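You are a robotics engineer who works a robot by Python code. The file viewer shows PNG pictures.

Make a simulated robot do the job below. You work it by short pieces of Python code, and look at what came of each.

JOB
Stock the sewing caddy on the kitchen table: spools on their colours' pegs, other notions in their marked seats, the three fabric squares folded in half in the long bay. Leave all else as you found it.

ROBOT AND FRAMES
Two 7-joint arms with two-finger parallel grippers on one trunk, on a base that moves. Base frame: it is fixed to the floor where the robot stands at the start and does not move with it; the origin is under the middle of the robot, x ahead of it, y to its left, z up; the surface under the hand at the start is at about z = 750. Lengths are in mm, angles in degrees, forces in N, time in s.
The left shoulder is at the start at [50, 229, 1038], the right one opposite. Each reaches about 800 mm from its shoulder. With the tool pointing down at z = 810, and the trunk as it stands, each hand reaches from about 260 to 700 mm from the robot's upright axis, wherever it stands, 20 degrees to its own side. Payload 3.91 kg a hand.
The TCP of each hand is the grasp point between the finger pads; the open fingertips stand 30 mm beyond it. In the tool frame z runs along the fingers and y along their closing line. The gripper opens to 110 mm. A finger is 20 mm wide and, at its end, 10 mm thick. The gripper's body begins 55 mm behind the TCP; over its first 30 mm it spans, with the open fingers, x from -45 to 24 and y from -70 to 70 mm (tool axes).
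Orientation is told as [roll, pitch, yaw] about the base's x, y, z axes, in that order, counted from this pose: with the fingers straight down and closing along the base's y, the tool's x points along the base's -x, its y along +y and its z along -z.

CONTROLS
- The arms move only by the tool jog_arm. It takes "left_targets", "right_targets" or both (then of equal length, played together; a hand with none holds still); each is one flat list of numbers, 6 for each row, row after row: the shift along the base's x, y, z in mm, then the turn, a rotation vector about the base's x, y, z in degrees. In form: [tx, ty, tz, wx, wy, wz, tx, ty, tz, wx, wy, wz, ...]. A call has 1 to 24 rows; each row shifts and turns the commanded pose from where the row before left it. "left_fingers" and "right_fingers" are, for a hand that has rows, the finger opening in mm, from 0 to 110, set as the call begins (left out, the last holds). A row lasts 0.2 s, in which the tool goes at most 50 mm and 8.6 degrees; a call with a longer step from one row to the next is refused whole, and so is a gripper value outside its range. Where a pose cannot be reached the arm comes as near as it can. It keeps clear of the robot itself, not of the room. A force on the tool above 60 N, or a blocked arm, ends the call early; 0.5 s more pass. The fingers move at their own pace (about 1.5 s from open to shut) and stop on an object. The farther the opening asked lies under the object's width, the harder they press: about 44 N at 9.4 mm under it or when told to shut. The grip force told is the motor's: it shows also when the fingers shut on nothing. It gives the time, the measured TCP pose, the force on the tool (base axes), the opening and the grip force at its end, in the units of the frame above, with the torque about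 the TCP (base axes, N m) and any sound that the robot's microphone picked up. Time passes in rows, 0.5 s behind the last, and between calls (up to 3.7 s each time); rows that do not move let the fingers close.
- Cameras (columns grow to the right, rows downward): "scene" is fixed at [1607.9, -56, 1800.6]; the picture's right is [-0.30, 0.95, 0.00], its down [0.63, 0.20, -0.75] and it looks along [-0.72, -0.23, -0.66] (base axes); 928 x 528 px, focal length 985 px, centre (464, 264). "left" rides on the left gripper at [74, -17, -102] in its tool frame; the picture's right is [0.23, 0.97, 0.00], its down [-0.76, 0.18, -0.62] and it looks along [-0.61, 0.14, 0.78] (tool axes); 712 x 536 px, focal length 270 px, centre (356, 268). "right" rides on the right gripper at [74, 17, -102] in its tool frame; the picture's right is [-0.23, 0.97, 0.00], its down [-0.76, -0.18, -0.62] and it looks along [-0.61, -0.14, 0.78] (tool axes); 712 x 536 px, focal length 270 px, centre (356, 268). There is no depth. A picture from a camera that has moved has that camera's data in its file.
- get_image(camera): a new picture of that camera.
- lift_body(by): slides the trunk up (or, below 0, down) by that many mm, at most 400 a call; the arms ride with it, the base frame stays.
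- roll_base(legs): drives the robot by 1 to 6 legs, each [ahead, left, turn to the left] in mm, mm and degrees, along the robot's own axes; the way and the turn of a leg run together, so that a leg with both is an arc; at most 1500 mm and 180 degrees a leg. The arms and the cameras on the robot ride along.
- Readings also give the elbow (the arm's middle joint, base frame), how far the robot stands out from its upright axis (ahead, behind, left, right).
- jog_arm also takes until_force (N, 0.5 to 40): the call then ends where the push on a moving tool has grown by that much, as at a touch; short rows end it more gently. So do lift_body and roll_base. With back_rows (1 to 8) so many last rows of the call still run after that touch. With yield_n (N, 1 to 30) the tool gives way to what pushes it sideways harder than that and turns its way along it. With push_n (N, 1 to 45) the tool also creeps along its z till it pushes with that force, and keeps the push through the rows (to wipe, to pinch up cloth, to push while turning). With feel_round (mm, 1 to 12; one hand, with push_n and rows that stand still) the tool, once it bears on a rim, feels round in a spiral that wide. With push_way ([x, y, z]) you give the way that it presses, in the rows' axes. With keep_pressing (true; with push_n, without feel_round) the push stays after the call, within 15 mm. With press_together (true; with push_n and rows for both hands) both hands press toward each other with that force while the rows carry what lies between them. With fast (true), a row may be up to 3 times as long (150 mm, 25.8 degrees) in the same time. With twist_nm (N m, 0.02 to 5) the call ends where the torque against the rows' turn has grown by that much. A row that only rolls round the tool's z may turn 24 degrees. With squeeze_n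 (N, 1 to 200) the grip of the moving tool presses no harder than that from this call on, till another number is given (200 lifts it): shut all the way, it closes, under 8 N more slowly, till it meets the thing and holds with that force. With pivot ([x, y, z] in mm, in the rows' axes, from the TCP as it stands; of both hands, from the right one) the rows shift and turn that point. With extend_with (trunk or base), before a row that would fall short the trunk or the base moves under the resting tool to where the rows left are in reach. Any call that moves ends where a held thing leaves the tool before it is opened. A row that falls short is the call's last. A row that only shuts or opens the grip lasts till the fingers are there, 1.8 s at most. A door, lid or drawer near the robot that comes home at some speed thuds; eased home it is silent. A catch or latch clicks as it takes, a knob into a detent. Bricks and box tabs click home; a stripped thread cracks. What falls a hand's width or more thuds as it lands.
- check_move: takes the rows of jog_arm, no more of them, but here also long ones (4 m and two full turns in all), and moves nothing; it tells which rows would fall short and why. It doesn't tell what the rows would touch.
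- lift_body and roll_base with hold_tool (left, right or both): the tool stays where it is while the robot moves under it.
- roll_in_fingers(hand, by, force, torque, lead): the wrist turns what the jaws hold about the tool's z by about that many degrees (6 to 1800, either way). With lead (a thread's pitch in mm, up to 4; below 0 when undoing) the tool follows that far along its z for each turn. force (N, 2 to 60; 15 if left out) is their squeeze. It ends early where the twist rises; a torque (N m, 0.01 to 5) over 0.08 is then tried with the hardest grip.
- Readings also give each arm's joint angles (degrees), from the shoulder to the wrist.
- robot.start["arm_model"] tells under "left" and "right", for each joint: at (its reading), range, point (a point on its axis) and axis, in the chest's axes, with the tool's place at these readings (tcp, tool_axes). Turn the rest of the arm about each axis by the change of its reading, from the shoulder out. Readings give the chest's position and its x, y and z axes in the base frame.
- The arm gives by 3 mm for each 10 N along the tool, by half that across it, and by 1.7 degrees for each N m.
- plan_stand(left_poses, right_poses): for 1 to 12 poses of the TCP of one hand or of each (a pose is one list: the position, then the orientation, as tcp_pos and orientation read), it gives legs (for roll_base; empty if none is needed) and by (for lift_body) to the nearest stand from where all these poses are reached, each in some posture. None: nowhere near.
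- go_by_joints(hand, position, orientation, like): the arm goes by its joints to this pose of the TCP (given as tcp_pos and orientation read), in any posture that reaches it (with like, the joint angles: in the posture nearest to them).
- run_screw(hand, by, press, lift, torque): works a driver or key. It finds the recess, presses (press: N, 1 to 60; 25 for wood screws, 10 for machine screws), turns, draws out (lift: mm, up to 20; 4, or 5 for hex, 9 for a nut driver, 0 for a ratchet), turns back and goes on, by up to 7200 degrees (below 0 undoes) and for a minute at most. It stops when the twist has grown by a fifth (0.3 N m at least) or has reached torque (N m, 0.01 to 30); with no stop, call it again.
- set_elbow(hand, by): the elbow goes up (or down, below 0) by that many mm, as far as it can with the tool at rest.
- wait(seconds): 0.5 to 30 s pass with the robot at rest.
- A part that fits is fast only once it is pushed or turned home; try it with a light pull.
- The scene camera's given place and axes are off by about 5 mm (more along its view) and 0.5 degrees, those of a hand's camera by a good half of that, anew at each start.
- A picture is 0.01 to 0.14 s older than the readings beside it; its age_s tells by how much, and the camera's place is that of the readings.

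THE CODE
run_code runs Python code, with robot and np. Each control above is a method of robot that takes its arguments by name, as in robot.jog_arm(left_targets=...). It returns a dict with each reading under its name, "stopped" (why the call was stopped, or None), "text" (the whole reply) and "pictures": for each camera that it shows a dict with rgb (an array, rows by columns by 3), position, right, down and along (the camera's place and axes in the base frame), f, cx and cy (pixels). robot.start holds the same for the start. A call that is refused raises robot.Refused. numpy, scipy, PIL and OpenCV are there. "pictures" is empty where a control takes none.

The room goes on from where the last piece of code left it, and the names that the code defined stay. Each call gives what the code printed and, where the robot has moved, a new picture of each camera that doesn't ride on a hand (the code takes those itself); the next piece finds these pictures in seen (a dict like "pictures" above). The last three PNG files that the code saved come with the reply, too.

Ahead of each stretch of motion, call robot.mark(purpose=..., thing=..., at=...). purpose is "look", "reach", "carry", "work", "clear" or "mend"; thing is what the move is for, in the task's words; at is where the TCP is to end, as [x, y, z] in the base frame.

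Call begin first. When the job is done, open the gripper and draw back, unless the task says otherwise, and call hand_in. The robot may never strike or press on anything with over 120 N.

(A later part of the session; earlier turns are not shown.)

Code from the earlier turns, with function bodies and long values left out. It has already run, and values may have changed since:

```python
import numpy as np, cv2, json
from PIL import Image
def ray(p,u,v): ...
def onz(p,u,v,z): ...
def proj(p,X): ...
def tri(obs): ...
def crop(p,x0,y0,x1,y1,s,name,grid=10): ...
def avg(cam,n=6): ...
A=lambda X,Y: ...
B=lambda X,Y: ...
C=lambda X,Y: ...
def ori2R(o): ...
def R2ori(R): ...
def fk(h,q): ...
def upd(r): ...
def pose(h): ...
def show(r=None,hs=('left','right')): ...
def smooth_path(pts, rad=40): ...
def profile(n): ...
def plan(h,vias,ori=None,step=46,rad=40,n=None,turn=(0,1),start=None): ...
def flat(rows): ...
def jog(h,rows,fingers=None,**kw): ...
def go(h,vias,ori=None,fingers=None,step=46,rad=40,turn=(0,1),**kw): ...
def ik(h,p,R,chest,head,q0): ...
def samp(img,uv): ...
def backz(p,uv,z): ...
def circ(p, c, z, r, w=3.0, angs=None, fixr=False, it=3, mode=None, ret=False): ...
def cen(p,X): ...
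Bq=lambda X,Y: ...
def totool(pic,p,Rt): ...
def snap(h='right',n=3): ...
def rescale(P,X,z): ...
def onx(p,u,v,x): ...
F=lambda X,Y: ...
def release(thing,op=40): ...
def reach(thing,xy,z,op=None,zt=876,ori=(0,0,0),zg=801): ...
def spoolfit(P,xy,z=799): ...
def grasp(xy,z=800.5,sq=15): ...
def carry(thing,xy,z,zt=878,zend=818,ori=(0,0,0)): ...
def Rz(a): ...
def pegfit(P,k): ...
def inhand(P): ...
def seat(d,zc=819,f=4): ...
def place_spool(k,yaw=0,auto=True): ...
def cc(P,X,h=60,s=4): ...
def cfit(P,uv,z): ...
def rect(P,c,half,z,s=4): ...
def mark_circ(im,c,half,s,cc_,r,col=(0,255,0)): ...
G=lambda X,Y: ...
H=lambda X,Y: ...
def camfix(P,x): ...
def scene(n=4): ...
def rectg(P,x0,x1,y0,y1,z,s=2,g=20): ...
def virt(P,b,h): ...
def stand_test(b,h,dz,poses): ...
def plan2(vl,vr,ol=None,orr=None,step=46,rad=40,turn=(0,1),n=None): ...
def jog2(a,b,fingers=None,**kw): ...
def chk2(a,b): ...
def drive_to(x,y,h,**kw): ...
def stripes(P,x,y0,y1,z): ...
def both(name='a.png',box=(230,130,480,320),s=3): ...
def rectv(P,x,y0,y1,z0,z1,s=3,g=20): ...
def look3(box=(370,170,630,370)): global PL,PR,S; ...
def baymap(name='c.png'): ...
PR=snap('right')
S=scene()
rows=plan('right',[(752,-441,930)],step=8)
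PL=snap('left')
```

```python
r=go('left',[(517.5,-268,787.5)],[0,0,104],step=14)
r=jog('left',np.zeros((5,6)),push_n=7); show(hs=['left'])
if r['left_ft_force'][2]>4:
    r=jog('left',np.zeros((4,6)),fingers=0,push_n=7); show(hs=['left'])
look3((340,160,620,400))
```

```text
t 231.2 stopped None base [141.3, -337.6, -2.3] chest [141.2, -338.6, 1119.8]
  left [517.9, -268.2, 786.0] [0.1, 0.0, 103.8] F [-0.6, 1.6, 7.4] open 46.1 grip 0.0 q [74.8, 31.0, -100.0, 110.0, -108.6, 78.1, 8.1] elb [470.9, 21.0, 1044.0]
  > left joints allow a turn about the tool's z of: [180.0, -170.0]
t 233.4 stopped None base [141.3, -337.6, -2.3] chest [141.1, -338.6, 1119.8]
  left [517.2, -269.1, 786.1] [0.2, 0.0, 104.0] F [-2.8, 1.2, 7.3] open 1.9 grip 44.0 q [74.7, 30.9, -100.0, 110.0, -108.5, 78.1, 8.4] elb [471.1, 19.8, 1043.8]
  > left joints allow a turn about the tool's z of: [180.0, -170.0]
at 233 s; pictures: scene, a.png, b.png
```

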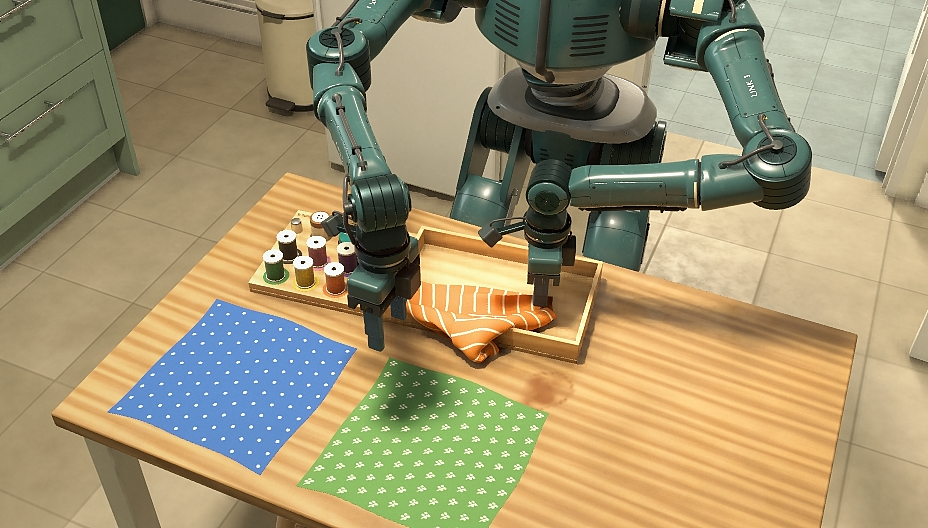

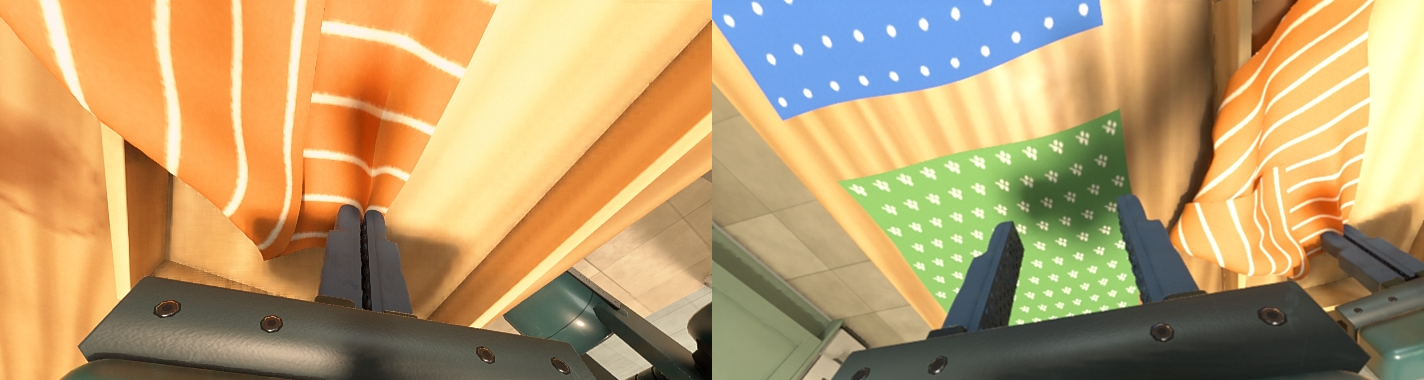

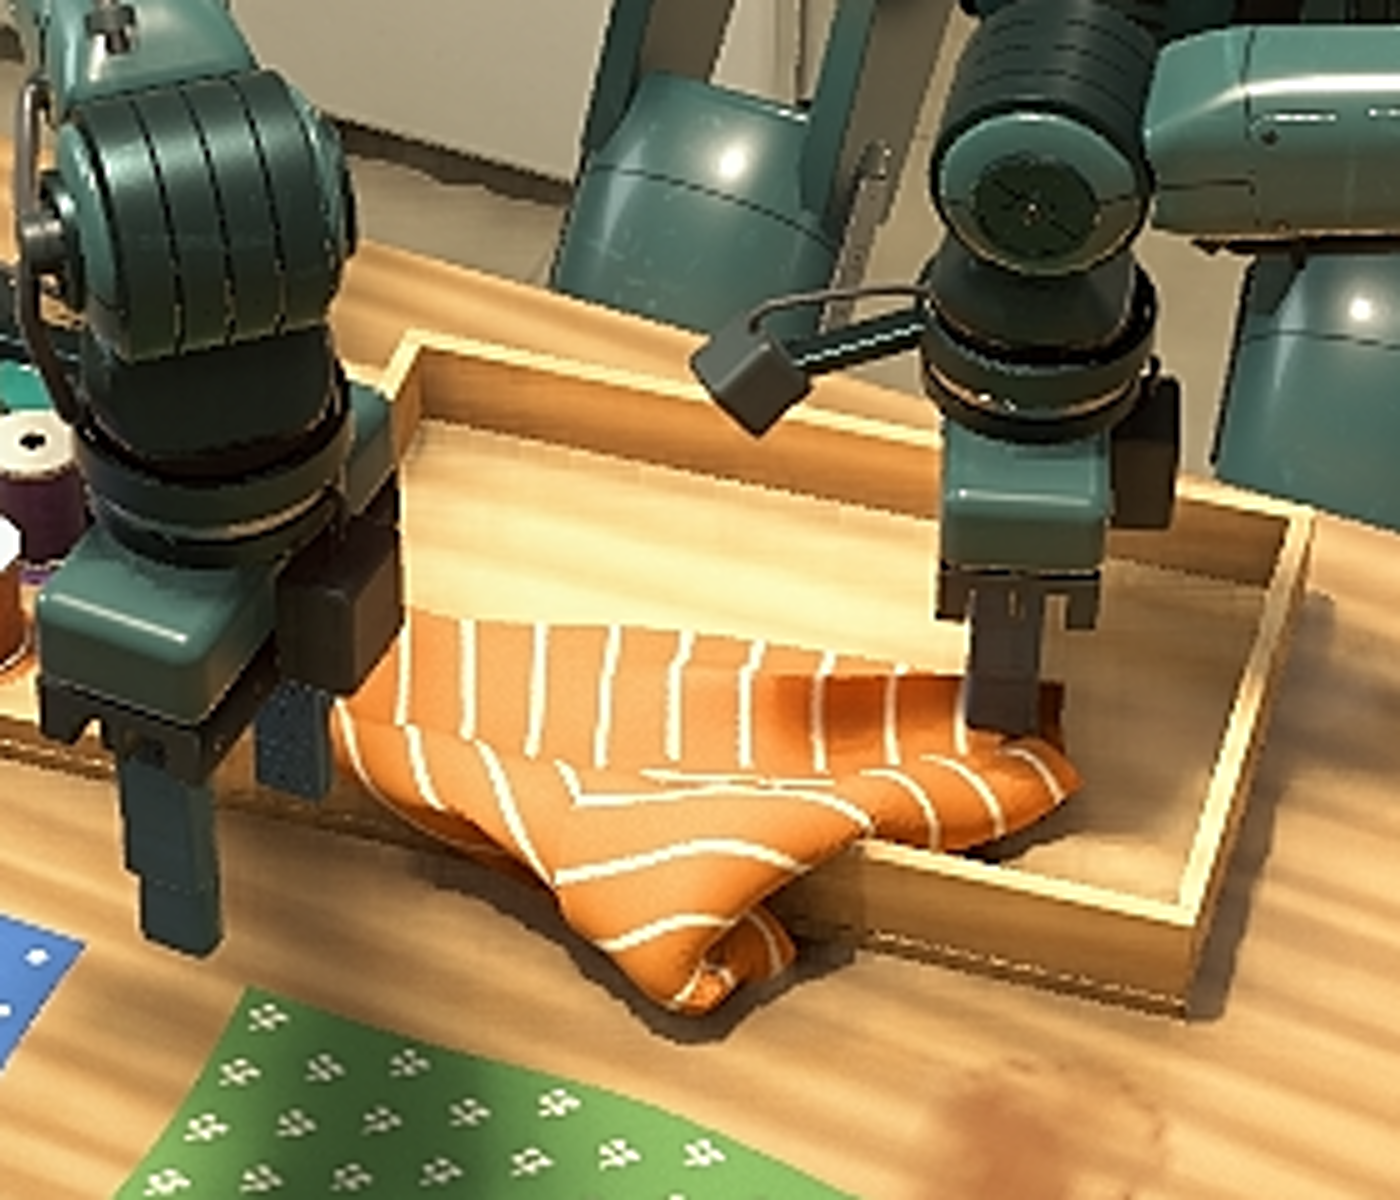

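```python
a,b=plan2([(515,-266,793),(492,-232,793)],[(560,-445,880),(552,-445,835)],[0,0,99],[0,0,97],step=40,rad=30); print(len(a),chk2(a,b))
r=upd(robot.jog_arm(left_targets=flat(a),right_targets=flat(b),right_fingers=46)); show()
look3((340,160,620,400))
Image.fromarray(rectg(PR,460,640,-510,-350,766,5)).save('c.png')
```

```text
8 every row is in reach
t 235.5 stopped None base [141.3, -337.6, -2.3] chest [141.6, -338.6, 1120.1]
  left [492.6, -230.6, 790.7] [0.0, 0.3, 99.1] F [0.5, 0.3, 0.0] open 1.7 grip 44.2 q [75.2, 39.2, -101.6, 118.9, -110.7, 77.4, 4.6] elb [450.9, 59.0, 1051.2]
  right [551.8, -445.4, 835.1] [-0.2, -0.3, 96.8] F [-0.6, -0.6, 0.2] open 45.6 grip 0.1 q [82.0, 31.4, -97.9, 105.8, 80.0, -79.9, -23.2] elb [448.8, -723.9, 1079.0]
  > left joints allow a turn about the tool's z of: [180.0, -190.0]
  > right joints allow a turn about the tool's z of: [200.0, -150.0]
at 235 s; pictures: scene, a.png, b.png, c.png
```

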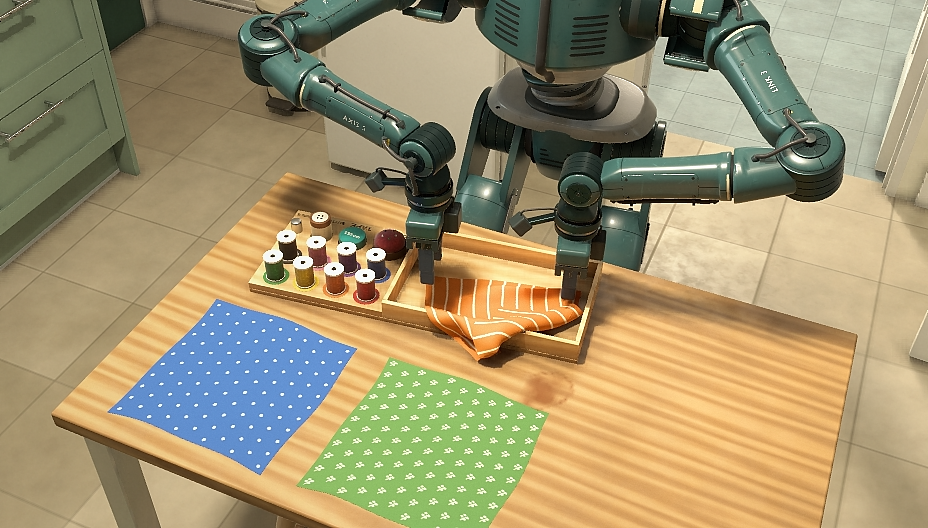

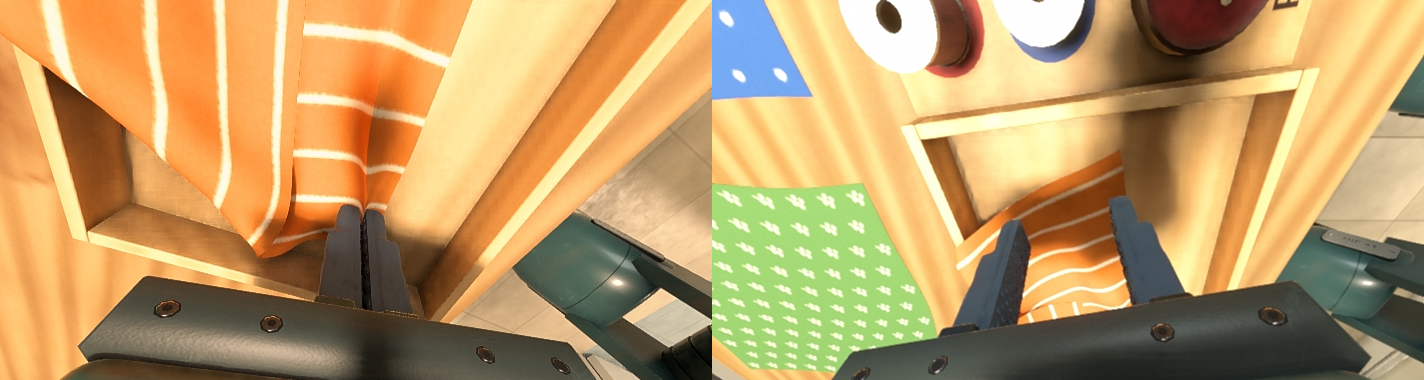

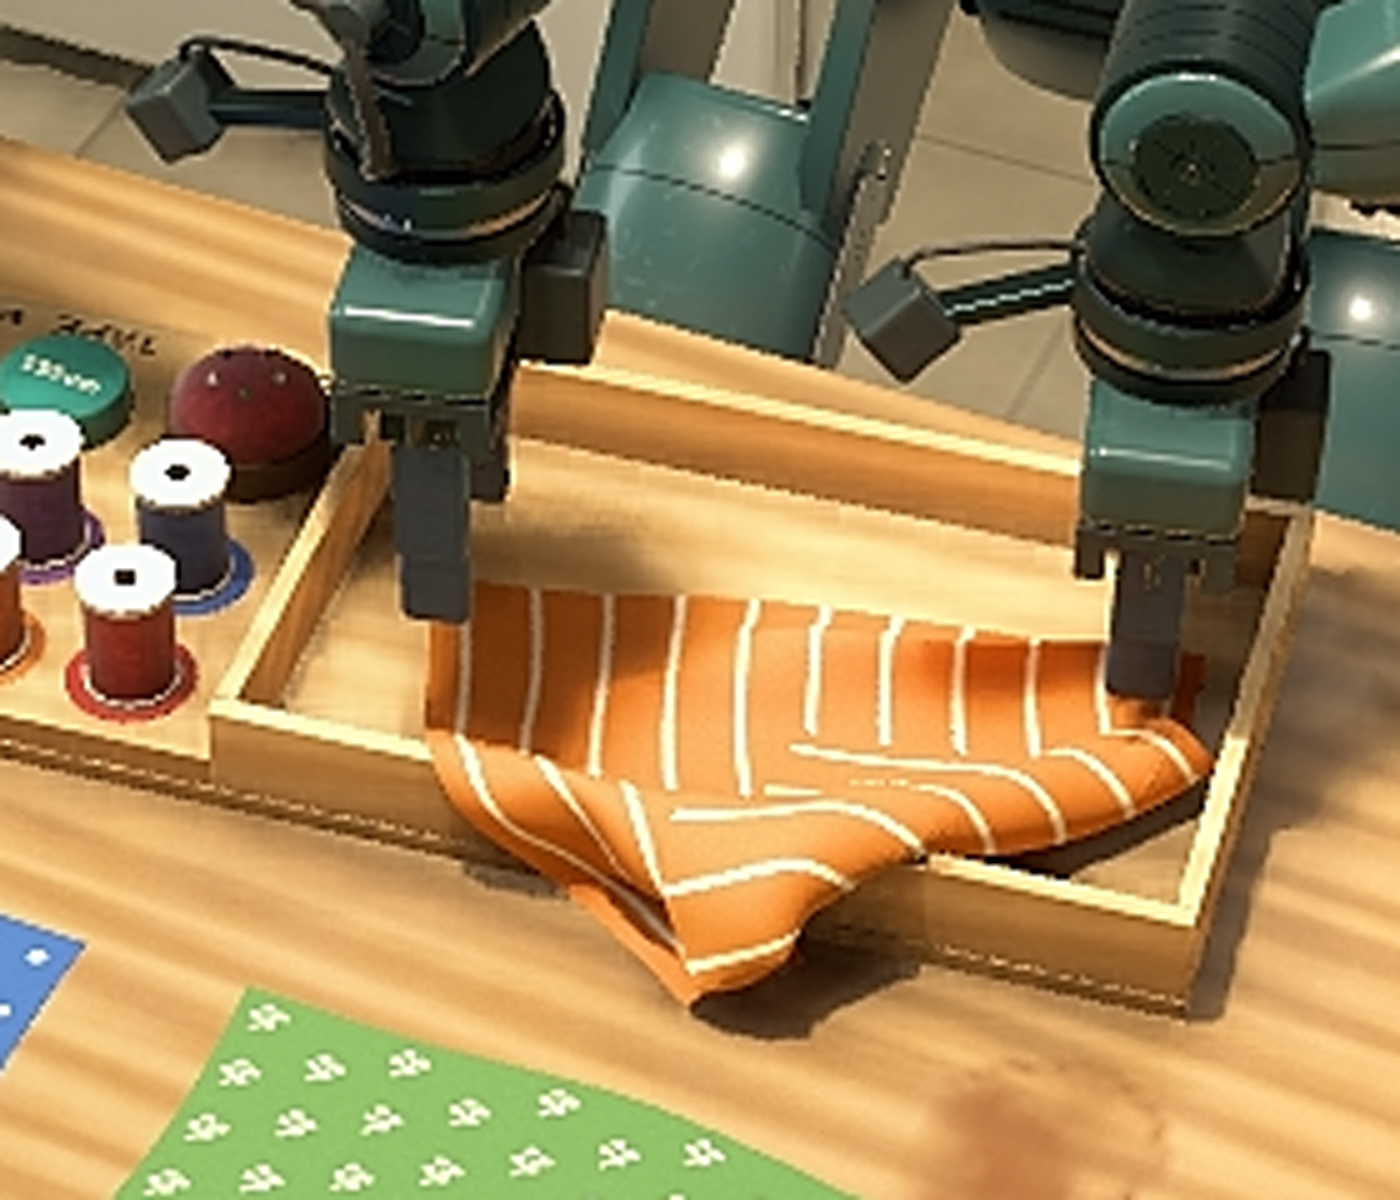

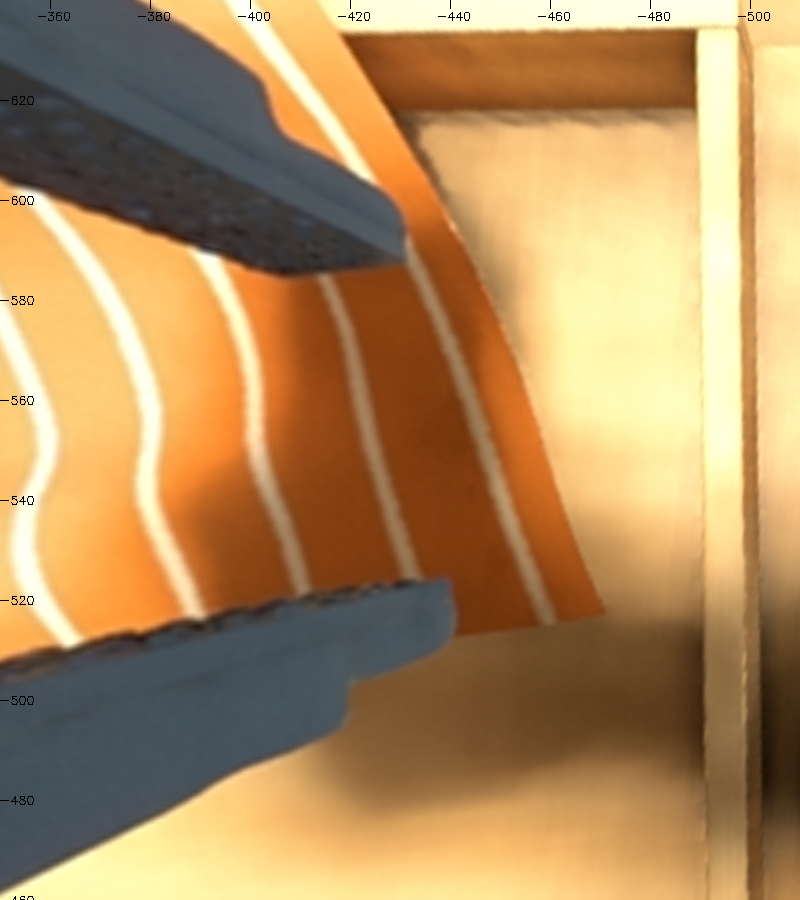

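```python
r=go('right',[(547.6,-438,810),(547.6,-438,791.5)],[0,0,103],step=18,rad=8)
r=jog('right',np.zeros((5,6)),push_n=7); show(hs=['right'])
if r['right_ft_force'][2]>4:
    r=jog('right',np.zeros((4,6)),fingers=0,push_n=7); show()
look3((340,160,620,400))
```

```text
t 237.9 stopped None base [141.3, -337.6, -2.3] chest [141.2, -338.6, 1120.1]
  right [548.2, -437.7, 789.2] [0.1, -0.1, 102.7] F [-0.8, -2.0, 7.0] open 45.8 grip 0.3 q [77.4, 28.8, -100.7, 102.3, 75.5, -76.2, -28.6] elb [451.0, -712.0, 1055.2]
  > right joints allow a turn about the tool's z of: [220.0, -140.0]
t 240.1 stopped None base [141.3, -337.6, -2.3] chest [141.1, -338.5, 1120.1]
  left [492.5, -230.6, 791.0] [-0.1, 0.3, 99.1] F [0.5, 0.2, -0.1] open 1.7 grip 43.9 q [75.2, 39.1, -101.6, 118.9, -110.7, 77.5, 4.6] elb [451.1, 59.0, 1052.1]
  right [547.6, -437.2, 789.2] [0.1, 0.0, 102.8] F [-2.4, -0.4, 6.9] open 1.9 grip 39.1 q [77.4, 28.7, -100.8, 102.4, 75.4, -76.3, -28.5] elb [451.0, -710.9, 1055.1]
  > right joints allow a turn about the tool's z of: [230.0, -140.0]
at 240 s; pictures: scene, a.png, b.png
```

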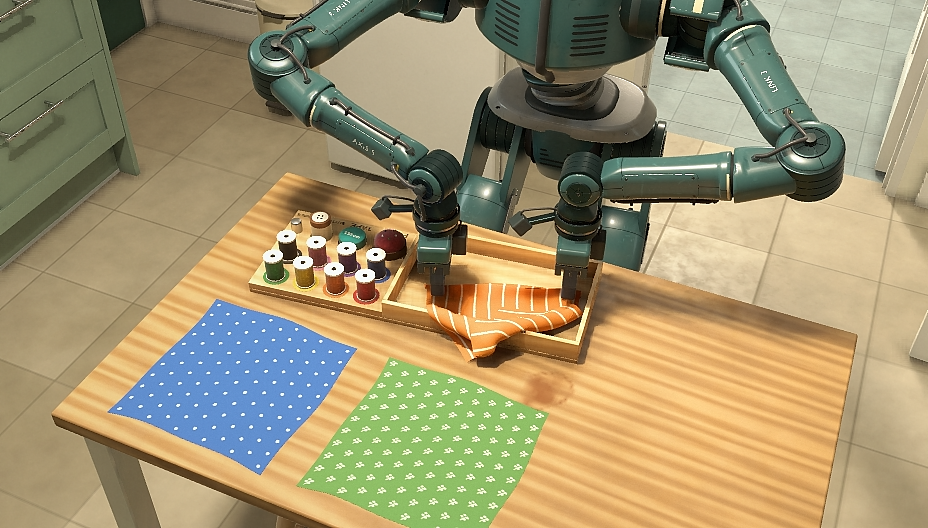

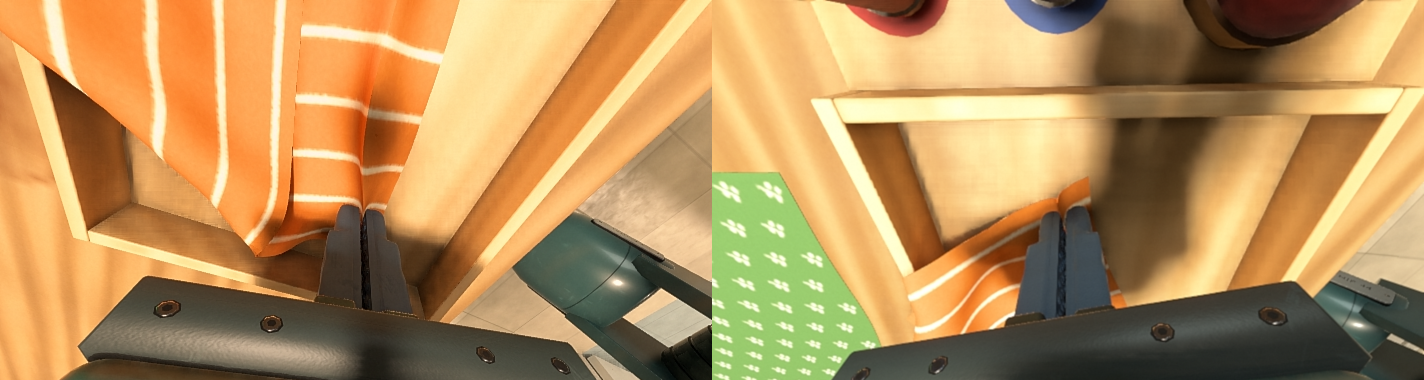

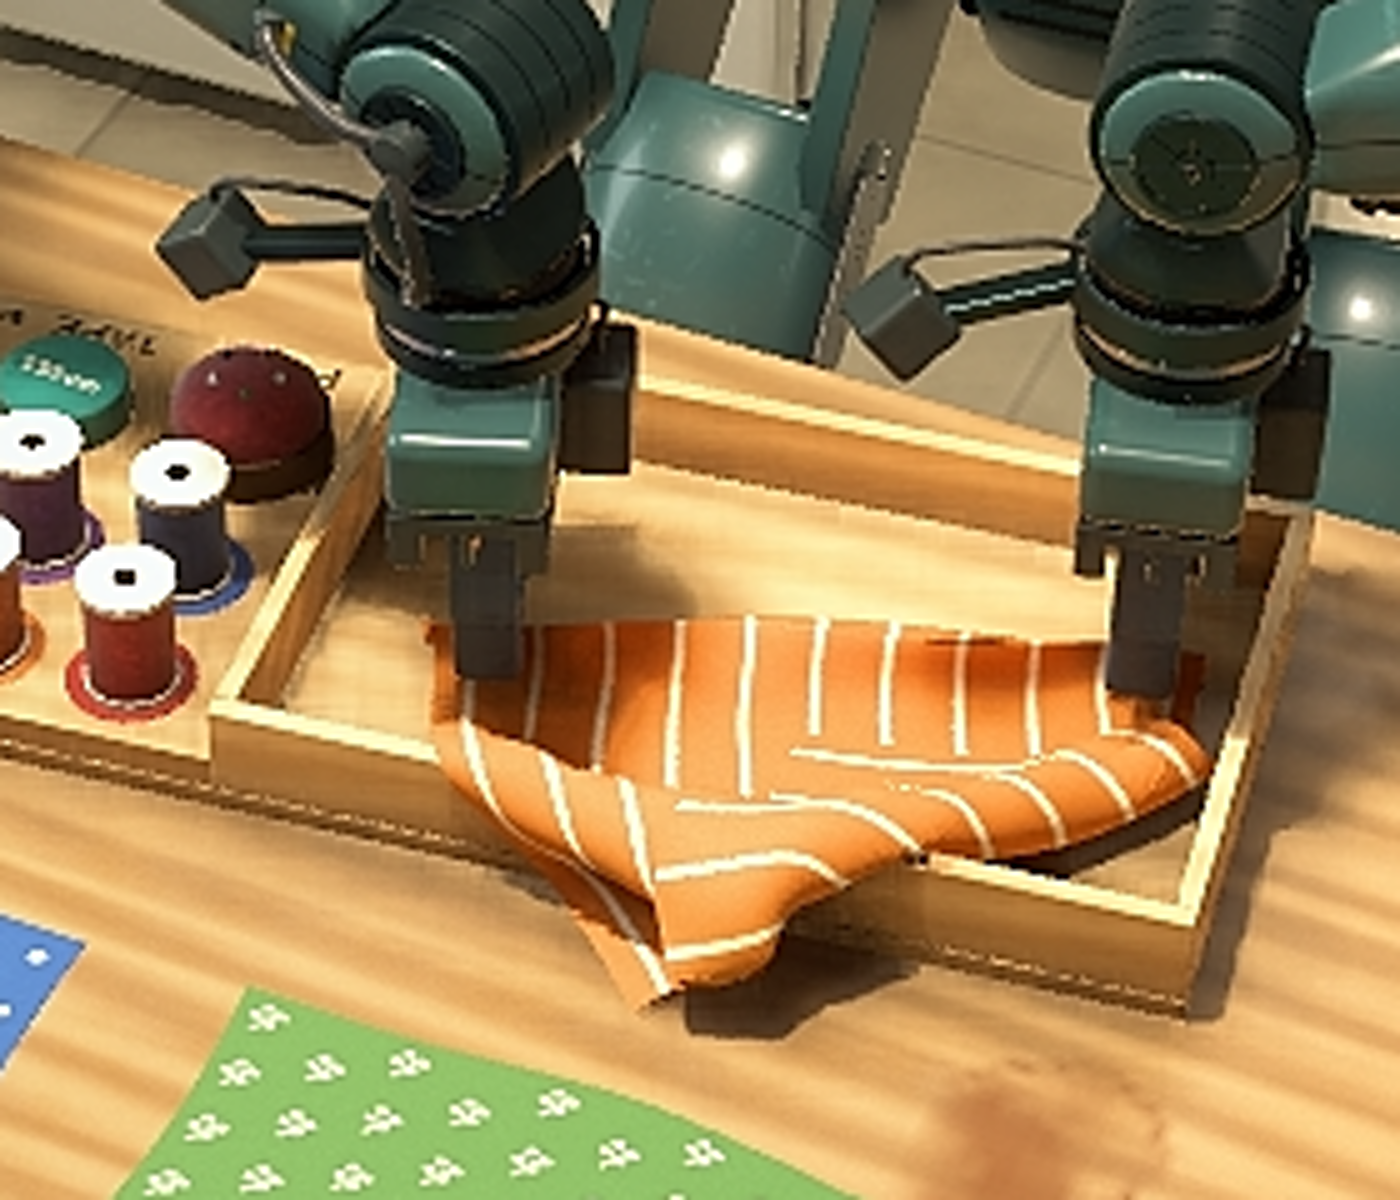

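```python
robot.mark(purpose='mend',thing='orange fabric square: hang it over the long bay to lay it anew',at=[490,-448,1055])
a,b=plan2([(510,-234,900),(488,-235.5,1050)],[(530,-444,905),(488,-448,1055)],[0,0,90],[0,0,90],step=28,rad=60); print(len(a),chk2(a,b))
r=jog2(a,b); show()
def hanglook():
    global PL,PR,S
    PL=snap('left'); PR=snap('right'); Image.fromarray(np.hstack([PL['rgb'][:380],PR['rgb'][:380]])).save('a.png')
    S=scene(); y=PR['tcp'][1]; Image.fromarray(rectv(S,PR['tcp'][0]+2,y-70,y+280,760,1100)).save('b.png')
hanglook()
```

```text
12 every row is in reach
t 242.9 stopped None base [141.3, -337.6, -2.3] chest [141.7, -338.6, 1120.5]
  left [488.4, -236.1, 1049.6] [-0.2, -0.1, 90.2] F [0.3, 0.3, -0.1] open 1.7 grip 43.5 q [101.9, 38.4, -78.7, 121.0, -72.3, 101.0, -2.4] elb [455.9, 56.1, 1177.0]
  right [488.3, -448.6, 1051.9] [0.0, -0.1, 90.2] F [-0.2, -0.4, -0.2] open 1.9 grip 38.9 q [102.7, 34.5, -79.8, 117.6, 107.6, -100.2, -6.8] elb [436.0, -739.2, 1182.0]
  > left joints allow a turn about the tool's z of: [170.0, -180.0]
  > right joints allow a turn about the tool's z of: [220.0, -170.0]
at 245 s; pictures: scene, a.png, b.png
```

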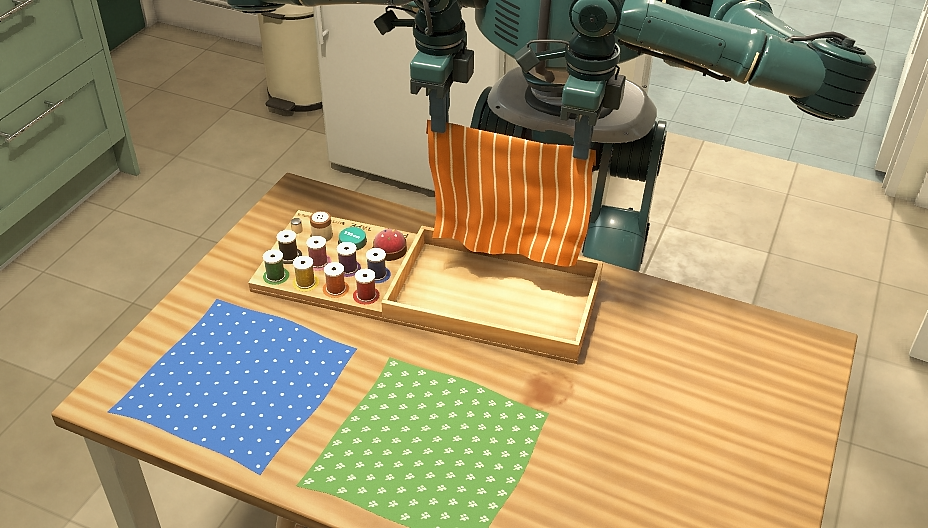

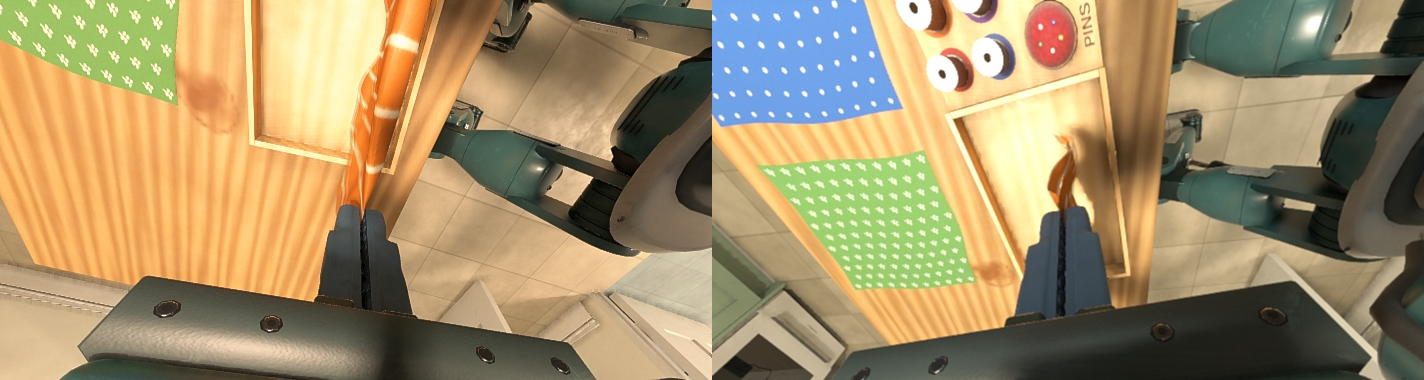

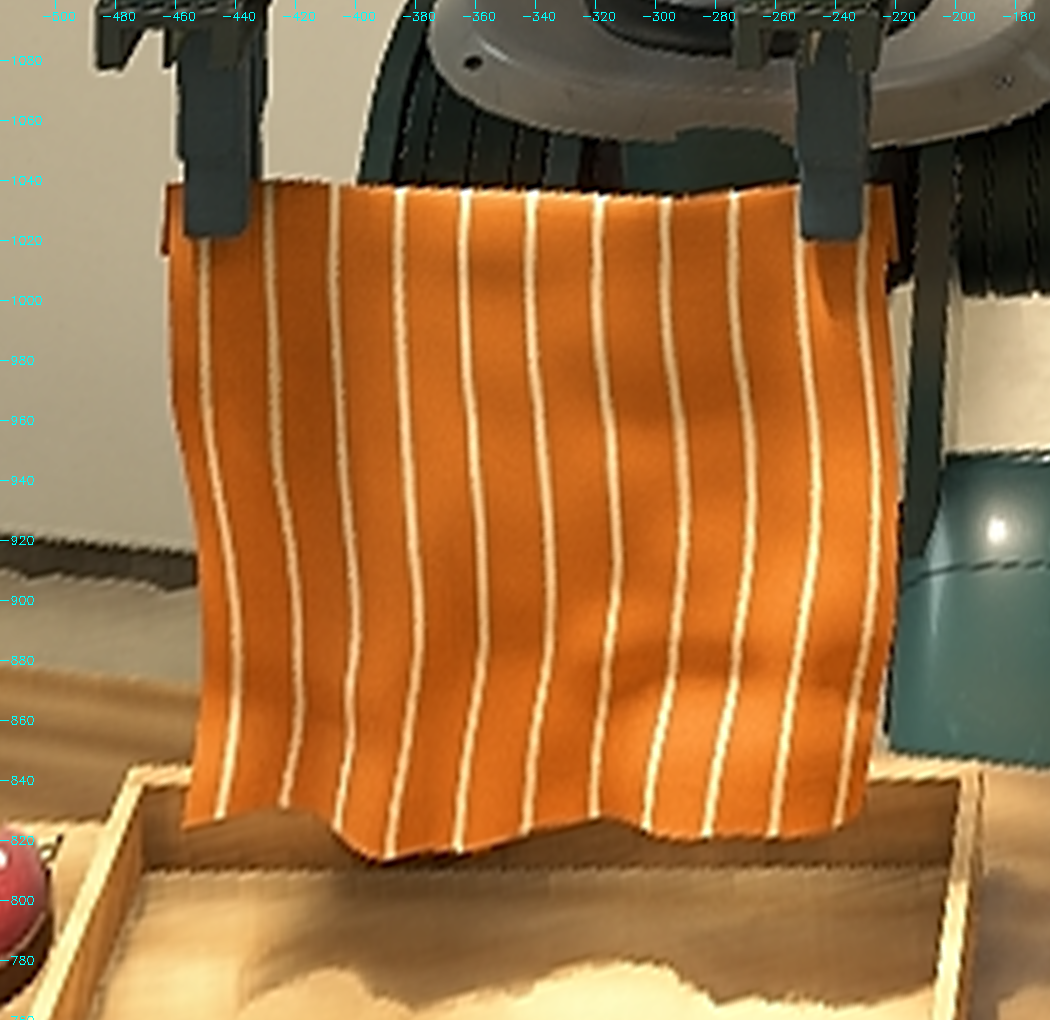

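```python
import inspect
show()
S=scene()
from PIL import Image
Image.fromarray(S['rgb']).save('s.png')
```

```text
t 242.9 stopped None base [141.3, -337.6, -2.3] chest [141.7, -338.6, 1120.5]
  left [488.4, -236.1, 1049.6] [-0.2, -0.1, 90.2] F [0.3, 0.3, -0.1] open 1.7 grip 43.5 q [101.9, 38.4, -78.7, 121.0, -72.3, 101.0, -2.4] elb [455.9, 56.1, 1177.0]
  right [488.3, -448.6, 1051.9] [0.0, -0.1, 90.2] F [-0.2, -0.4, -0.2] open 1.9 grip 38.9 q [102.7, 34.5, -79.8, 117.6, 107.6, -100.2, -6.8] elb [436.0, -739.2, 1182.0]
  > left joints allow a turn about the tool's z of: [170.0, -180.0]
  > right joints allow a turn about the tool's z of: [220.0, -170.0]
at 245 s; pictures: s.png
```

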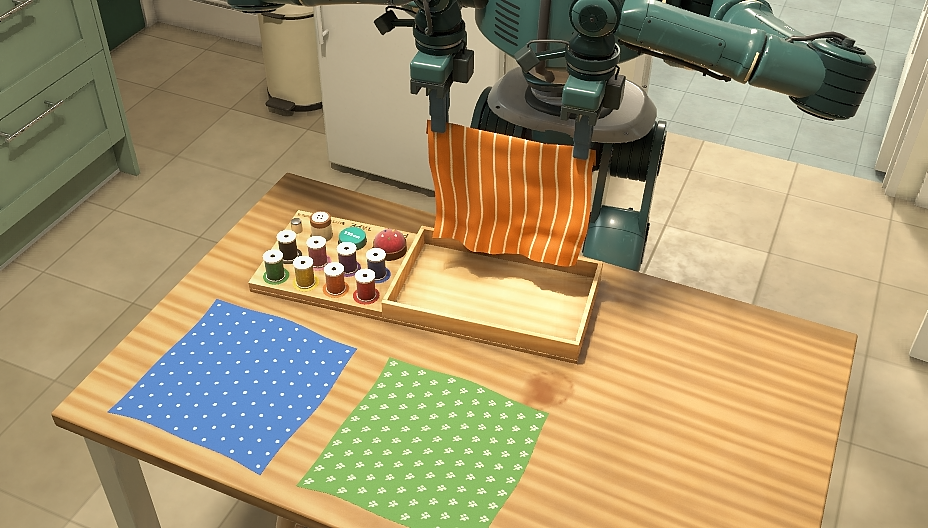

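```python
hanglook()
crop(S,400,90,630,370,4,'c.png',0)
```

```text
at 245 s; pictures: a.png, b.png, c.png
```

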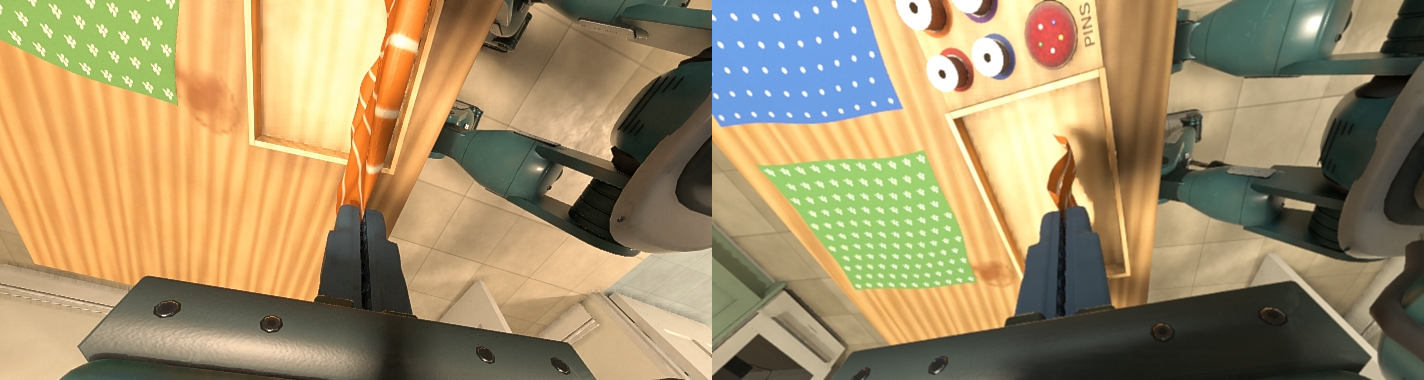

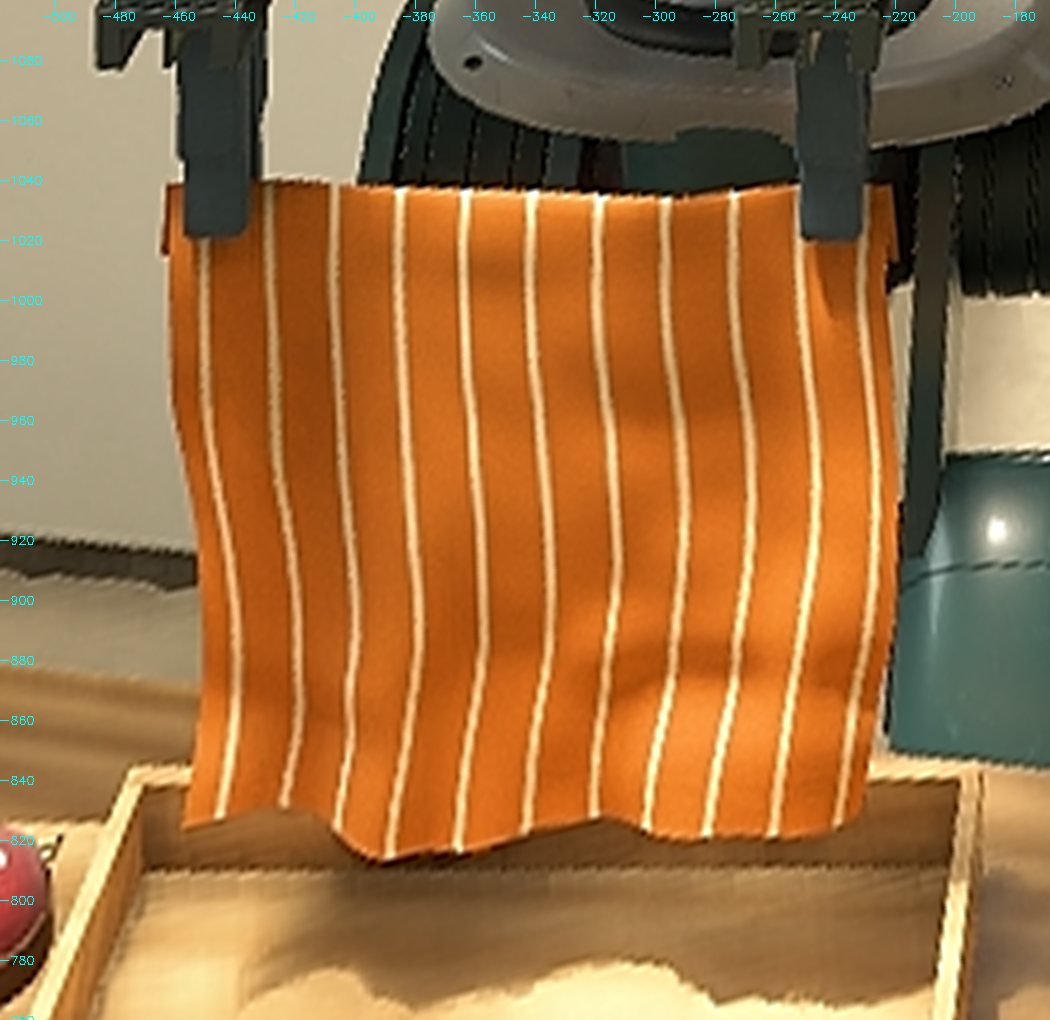

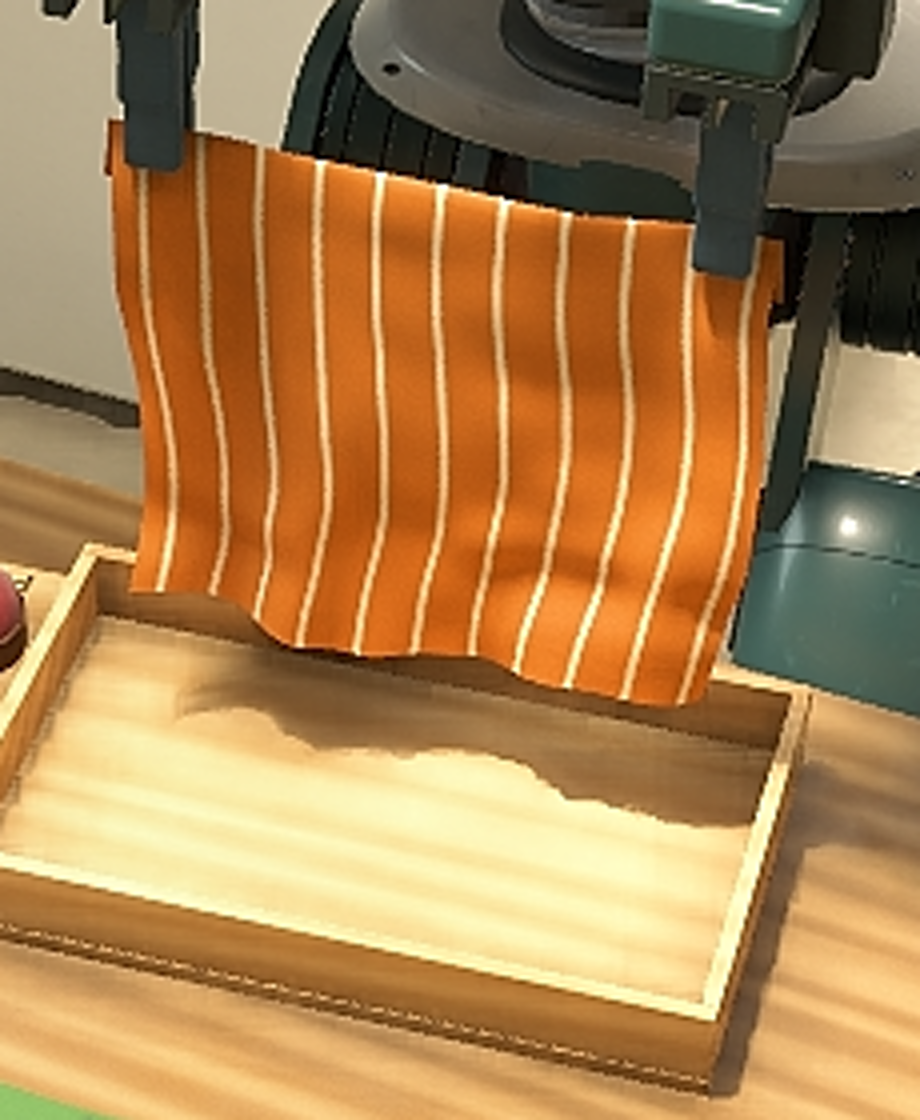

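```python
ZL,ZR=786.0,790.0
yl,yr=-239.0,-451.5
def V(pts,dz=0,dxl=0):
    return [[x+dxl,yl,ZL+dz+h] for x,h in pts],[[x,yr,ZR+dz+h] for x,h in pts]
vl,vr=V([(459,214),(588,78)])
a,b=plan2(vl,vr,[0,0,90],[0,0,90],step=18,rad=12)
print(len(a)); print(np.round(a[:,:3],1)); print(chk2(a,b))
```

```text
16
[[ -3.1  -0.3  -5.2]
 [ -6.2  -0.6 -10.4]
 [ -8.8  -0.9 -14.9]
 [ -7.7  -0.8 -15.3]
 [  6.9  -0.3 -15. ]
 [ 11.9   0.  -12.5]
 [ 11.9   0.  -12.5]
 [ 11.9   0.  -12.5]
 [ 11.9   0.  -12.5]
 [ 11.9   0.  -12.5]
 [ 11.9   0.  -12.5]
 [ 11.9   0.  -12.5]
 [ 11.9   0.  -12.5]
 [ 11.9   0.  -12.5]
 [  7.7   0.   -8.2]
 [  3.6   0.   -3.8]]
every row is in reach
at 245 s; pictures: scene
```

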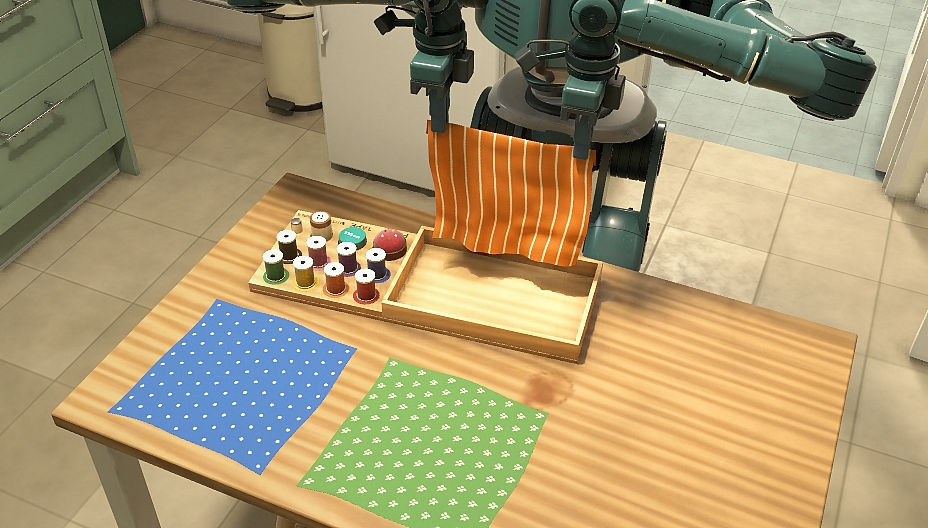

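```python
robot.mark(purpose='carry',thing='orange fabric square',at=[588,yr,ZR+78])
jog2(a,b); show(); look3(); baymap()
```

```text
t 248.3 stopped None base [141.3, -337.6, -2.3] chest [141.7, -338.6, 1120.0]
  left [587.8, -239.1, 864.4] [0.1, -0.2, 89.7] F [0.3, 0.7, 0.1] open 1.7 grip 43.8 q [83.3, 34.1, -93.5, 102.3, -96.9, 84.4, -19.4] elb [472.1, 35.1, 1087.0]
  right [587.7, -451.1, 867.3] [-0.1, 0.2, 90.2] F [-0.6, -0.6, 0.0] open 1.9 grip 39.0 q [85.0, 30.0, -94.9, 99.0, 84.3, -83.5, -22.8] elb [454.0, -716.9, 1094.1]
  > left joints allow a turn about the tool's z of: [150.0, -190.0]
  > right joints allow a turn about the tool's z of: [190.0, -150.0]
at 248 s; pictures: scene, a.png, b.png, c.png
```

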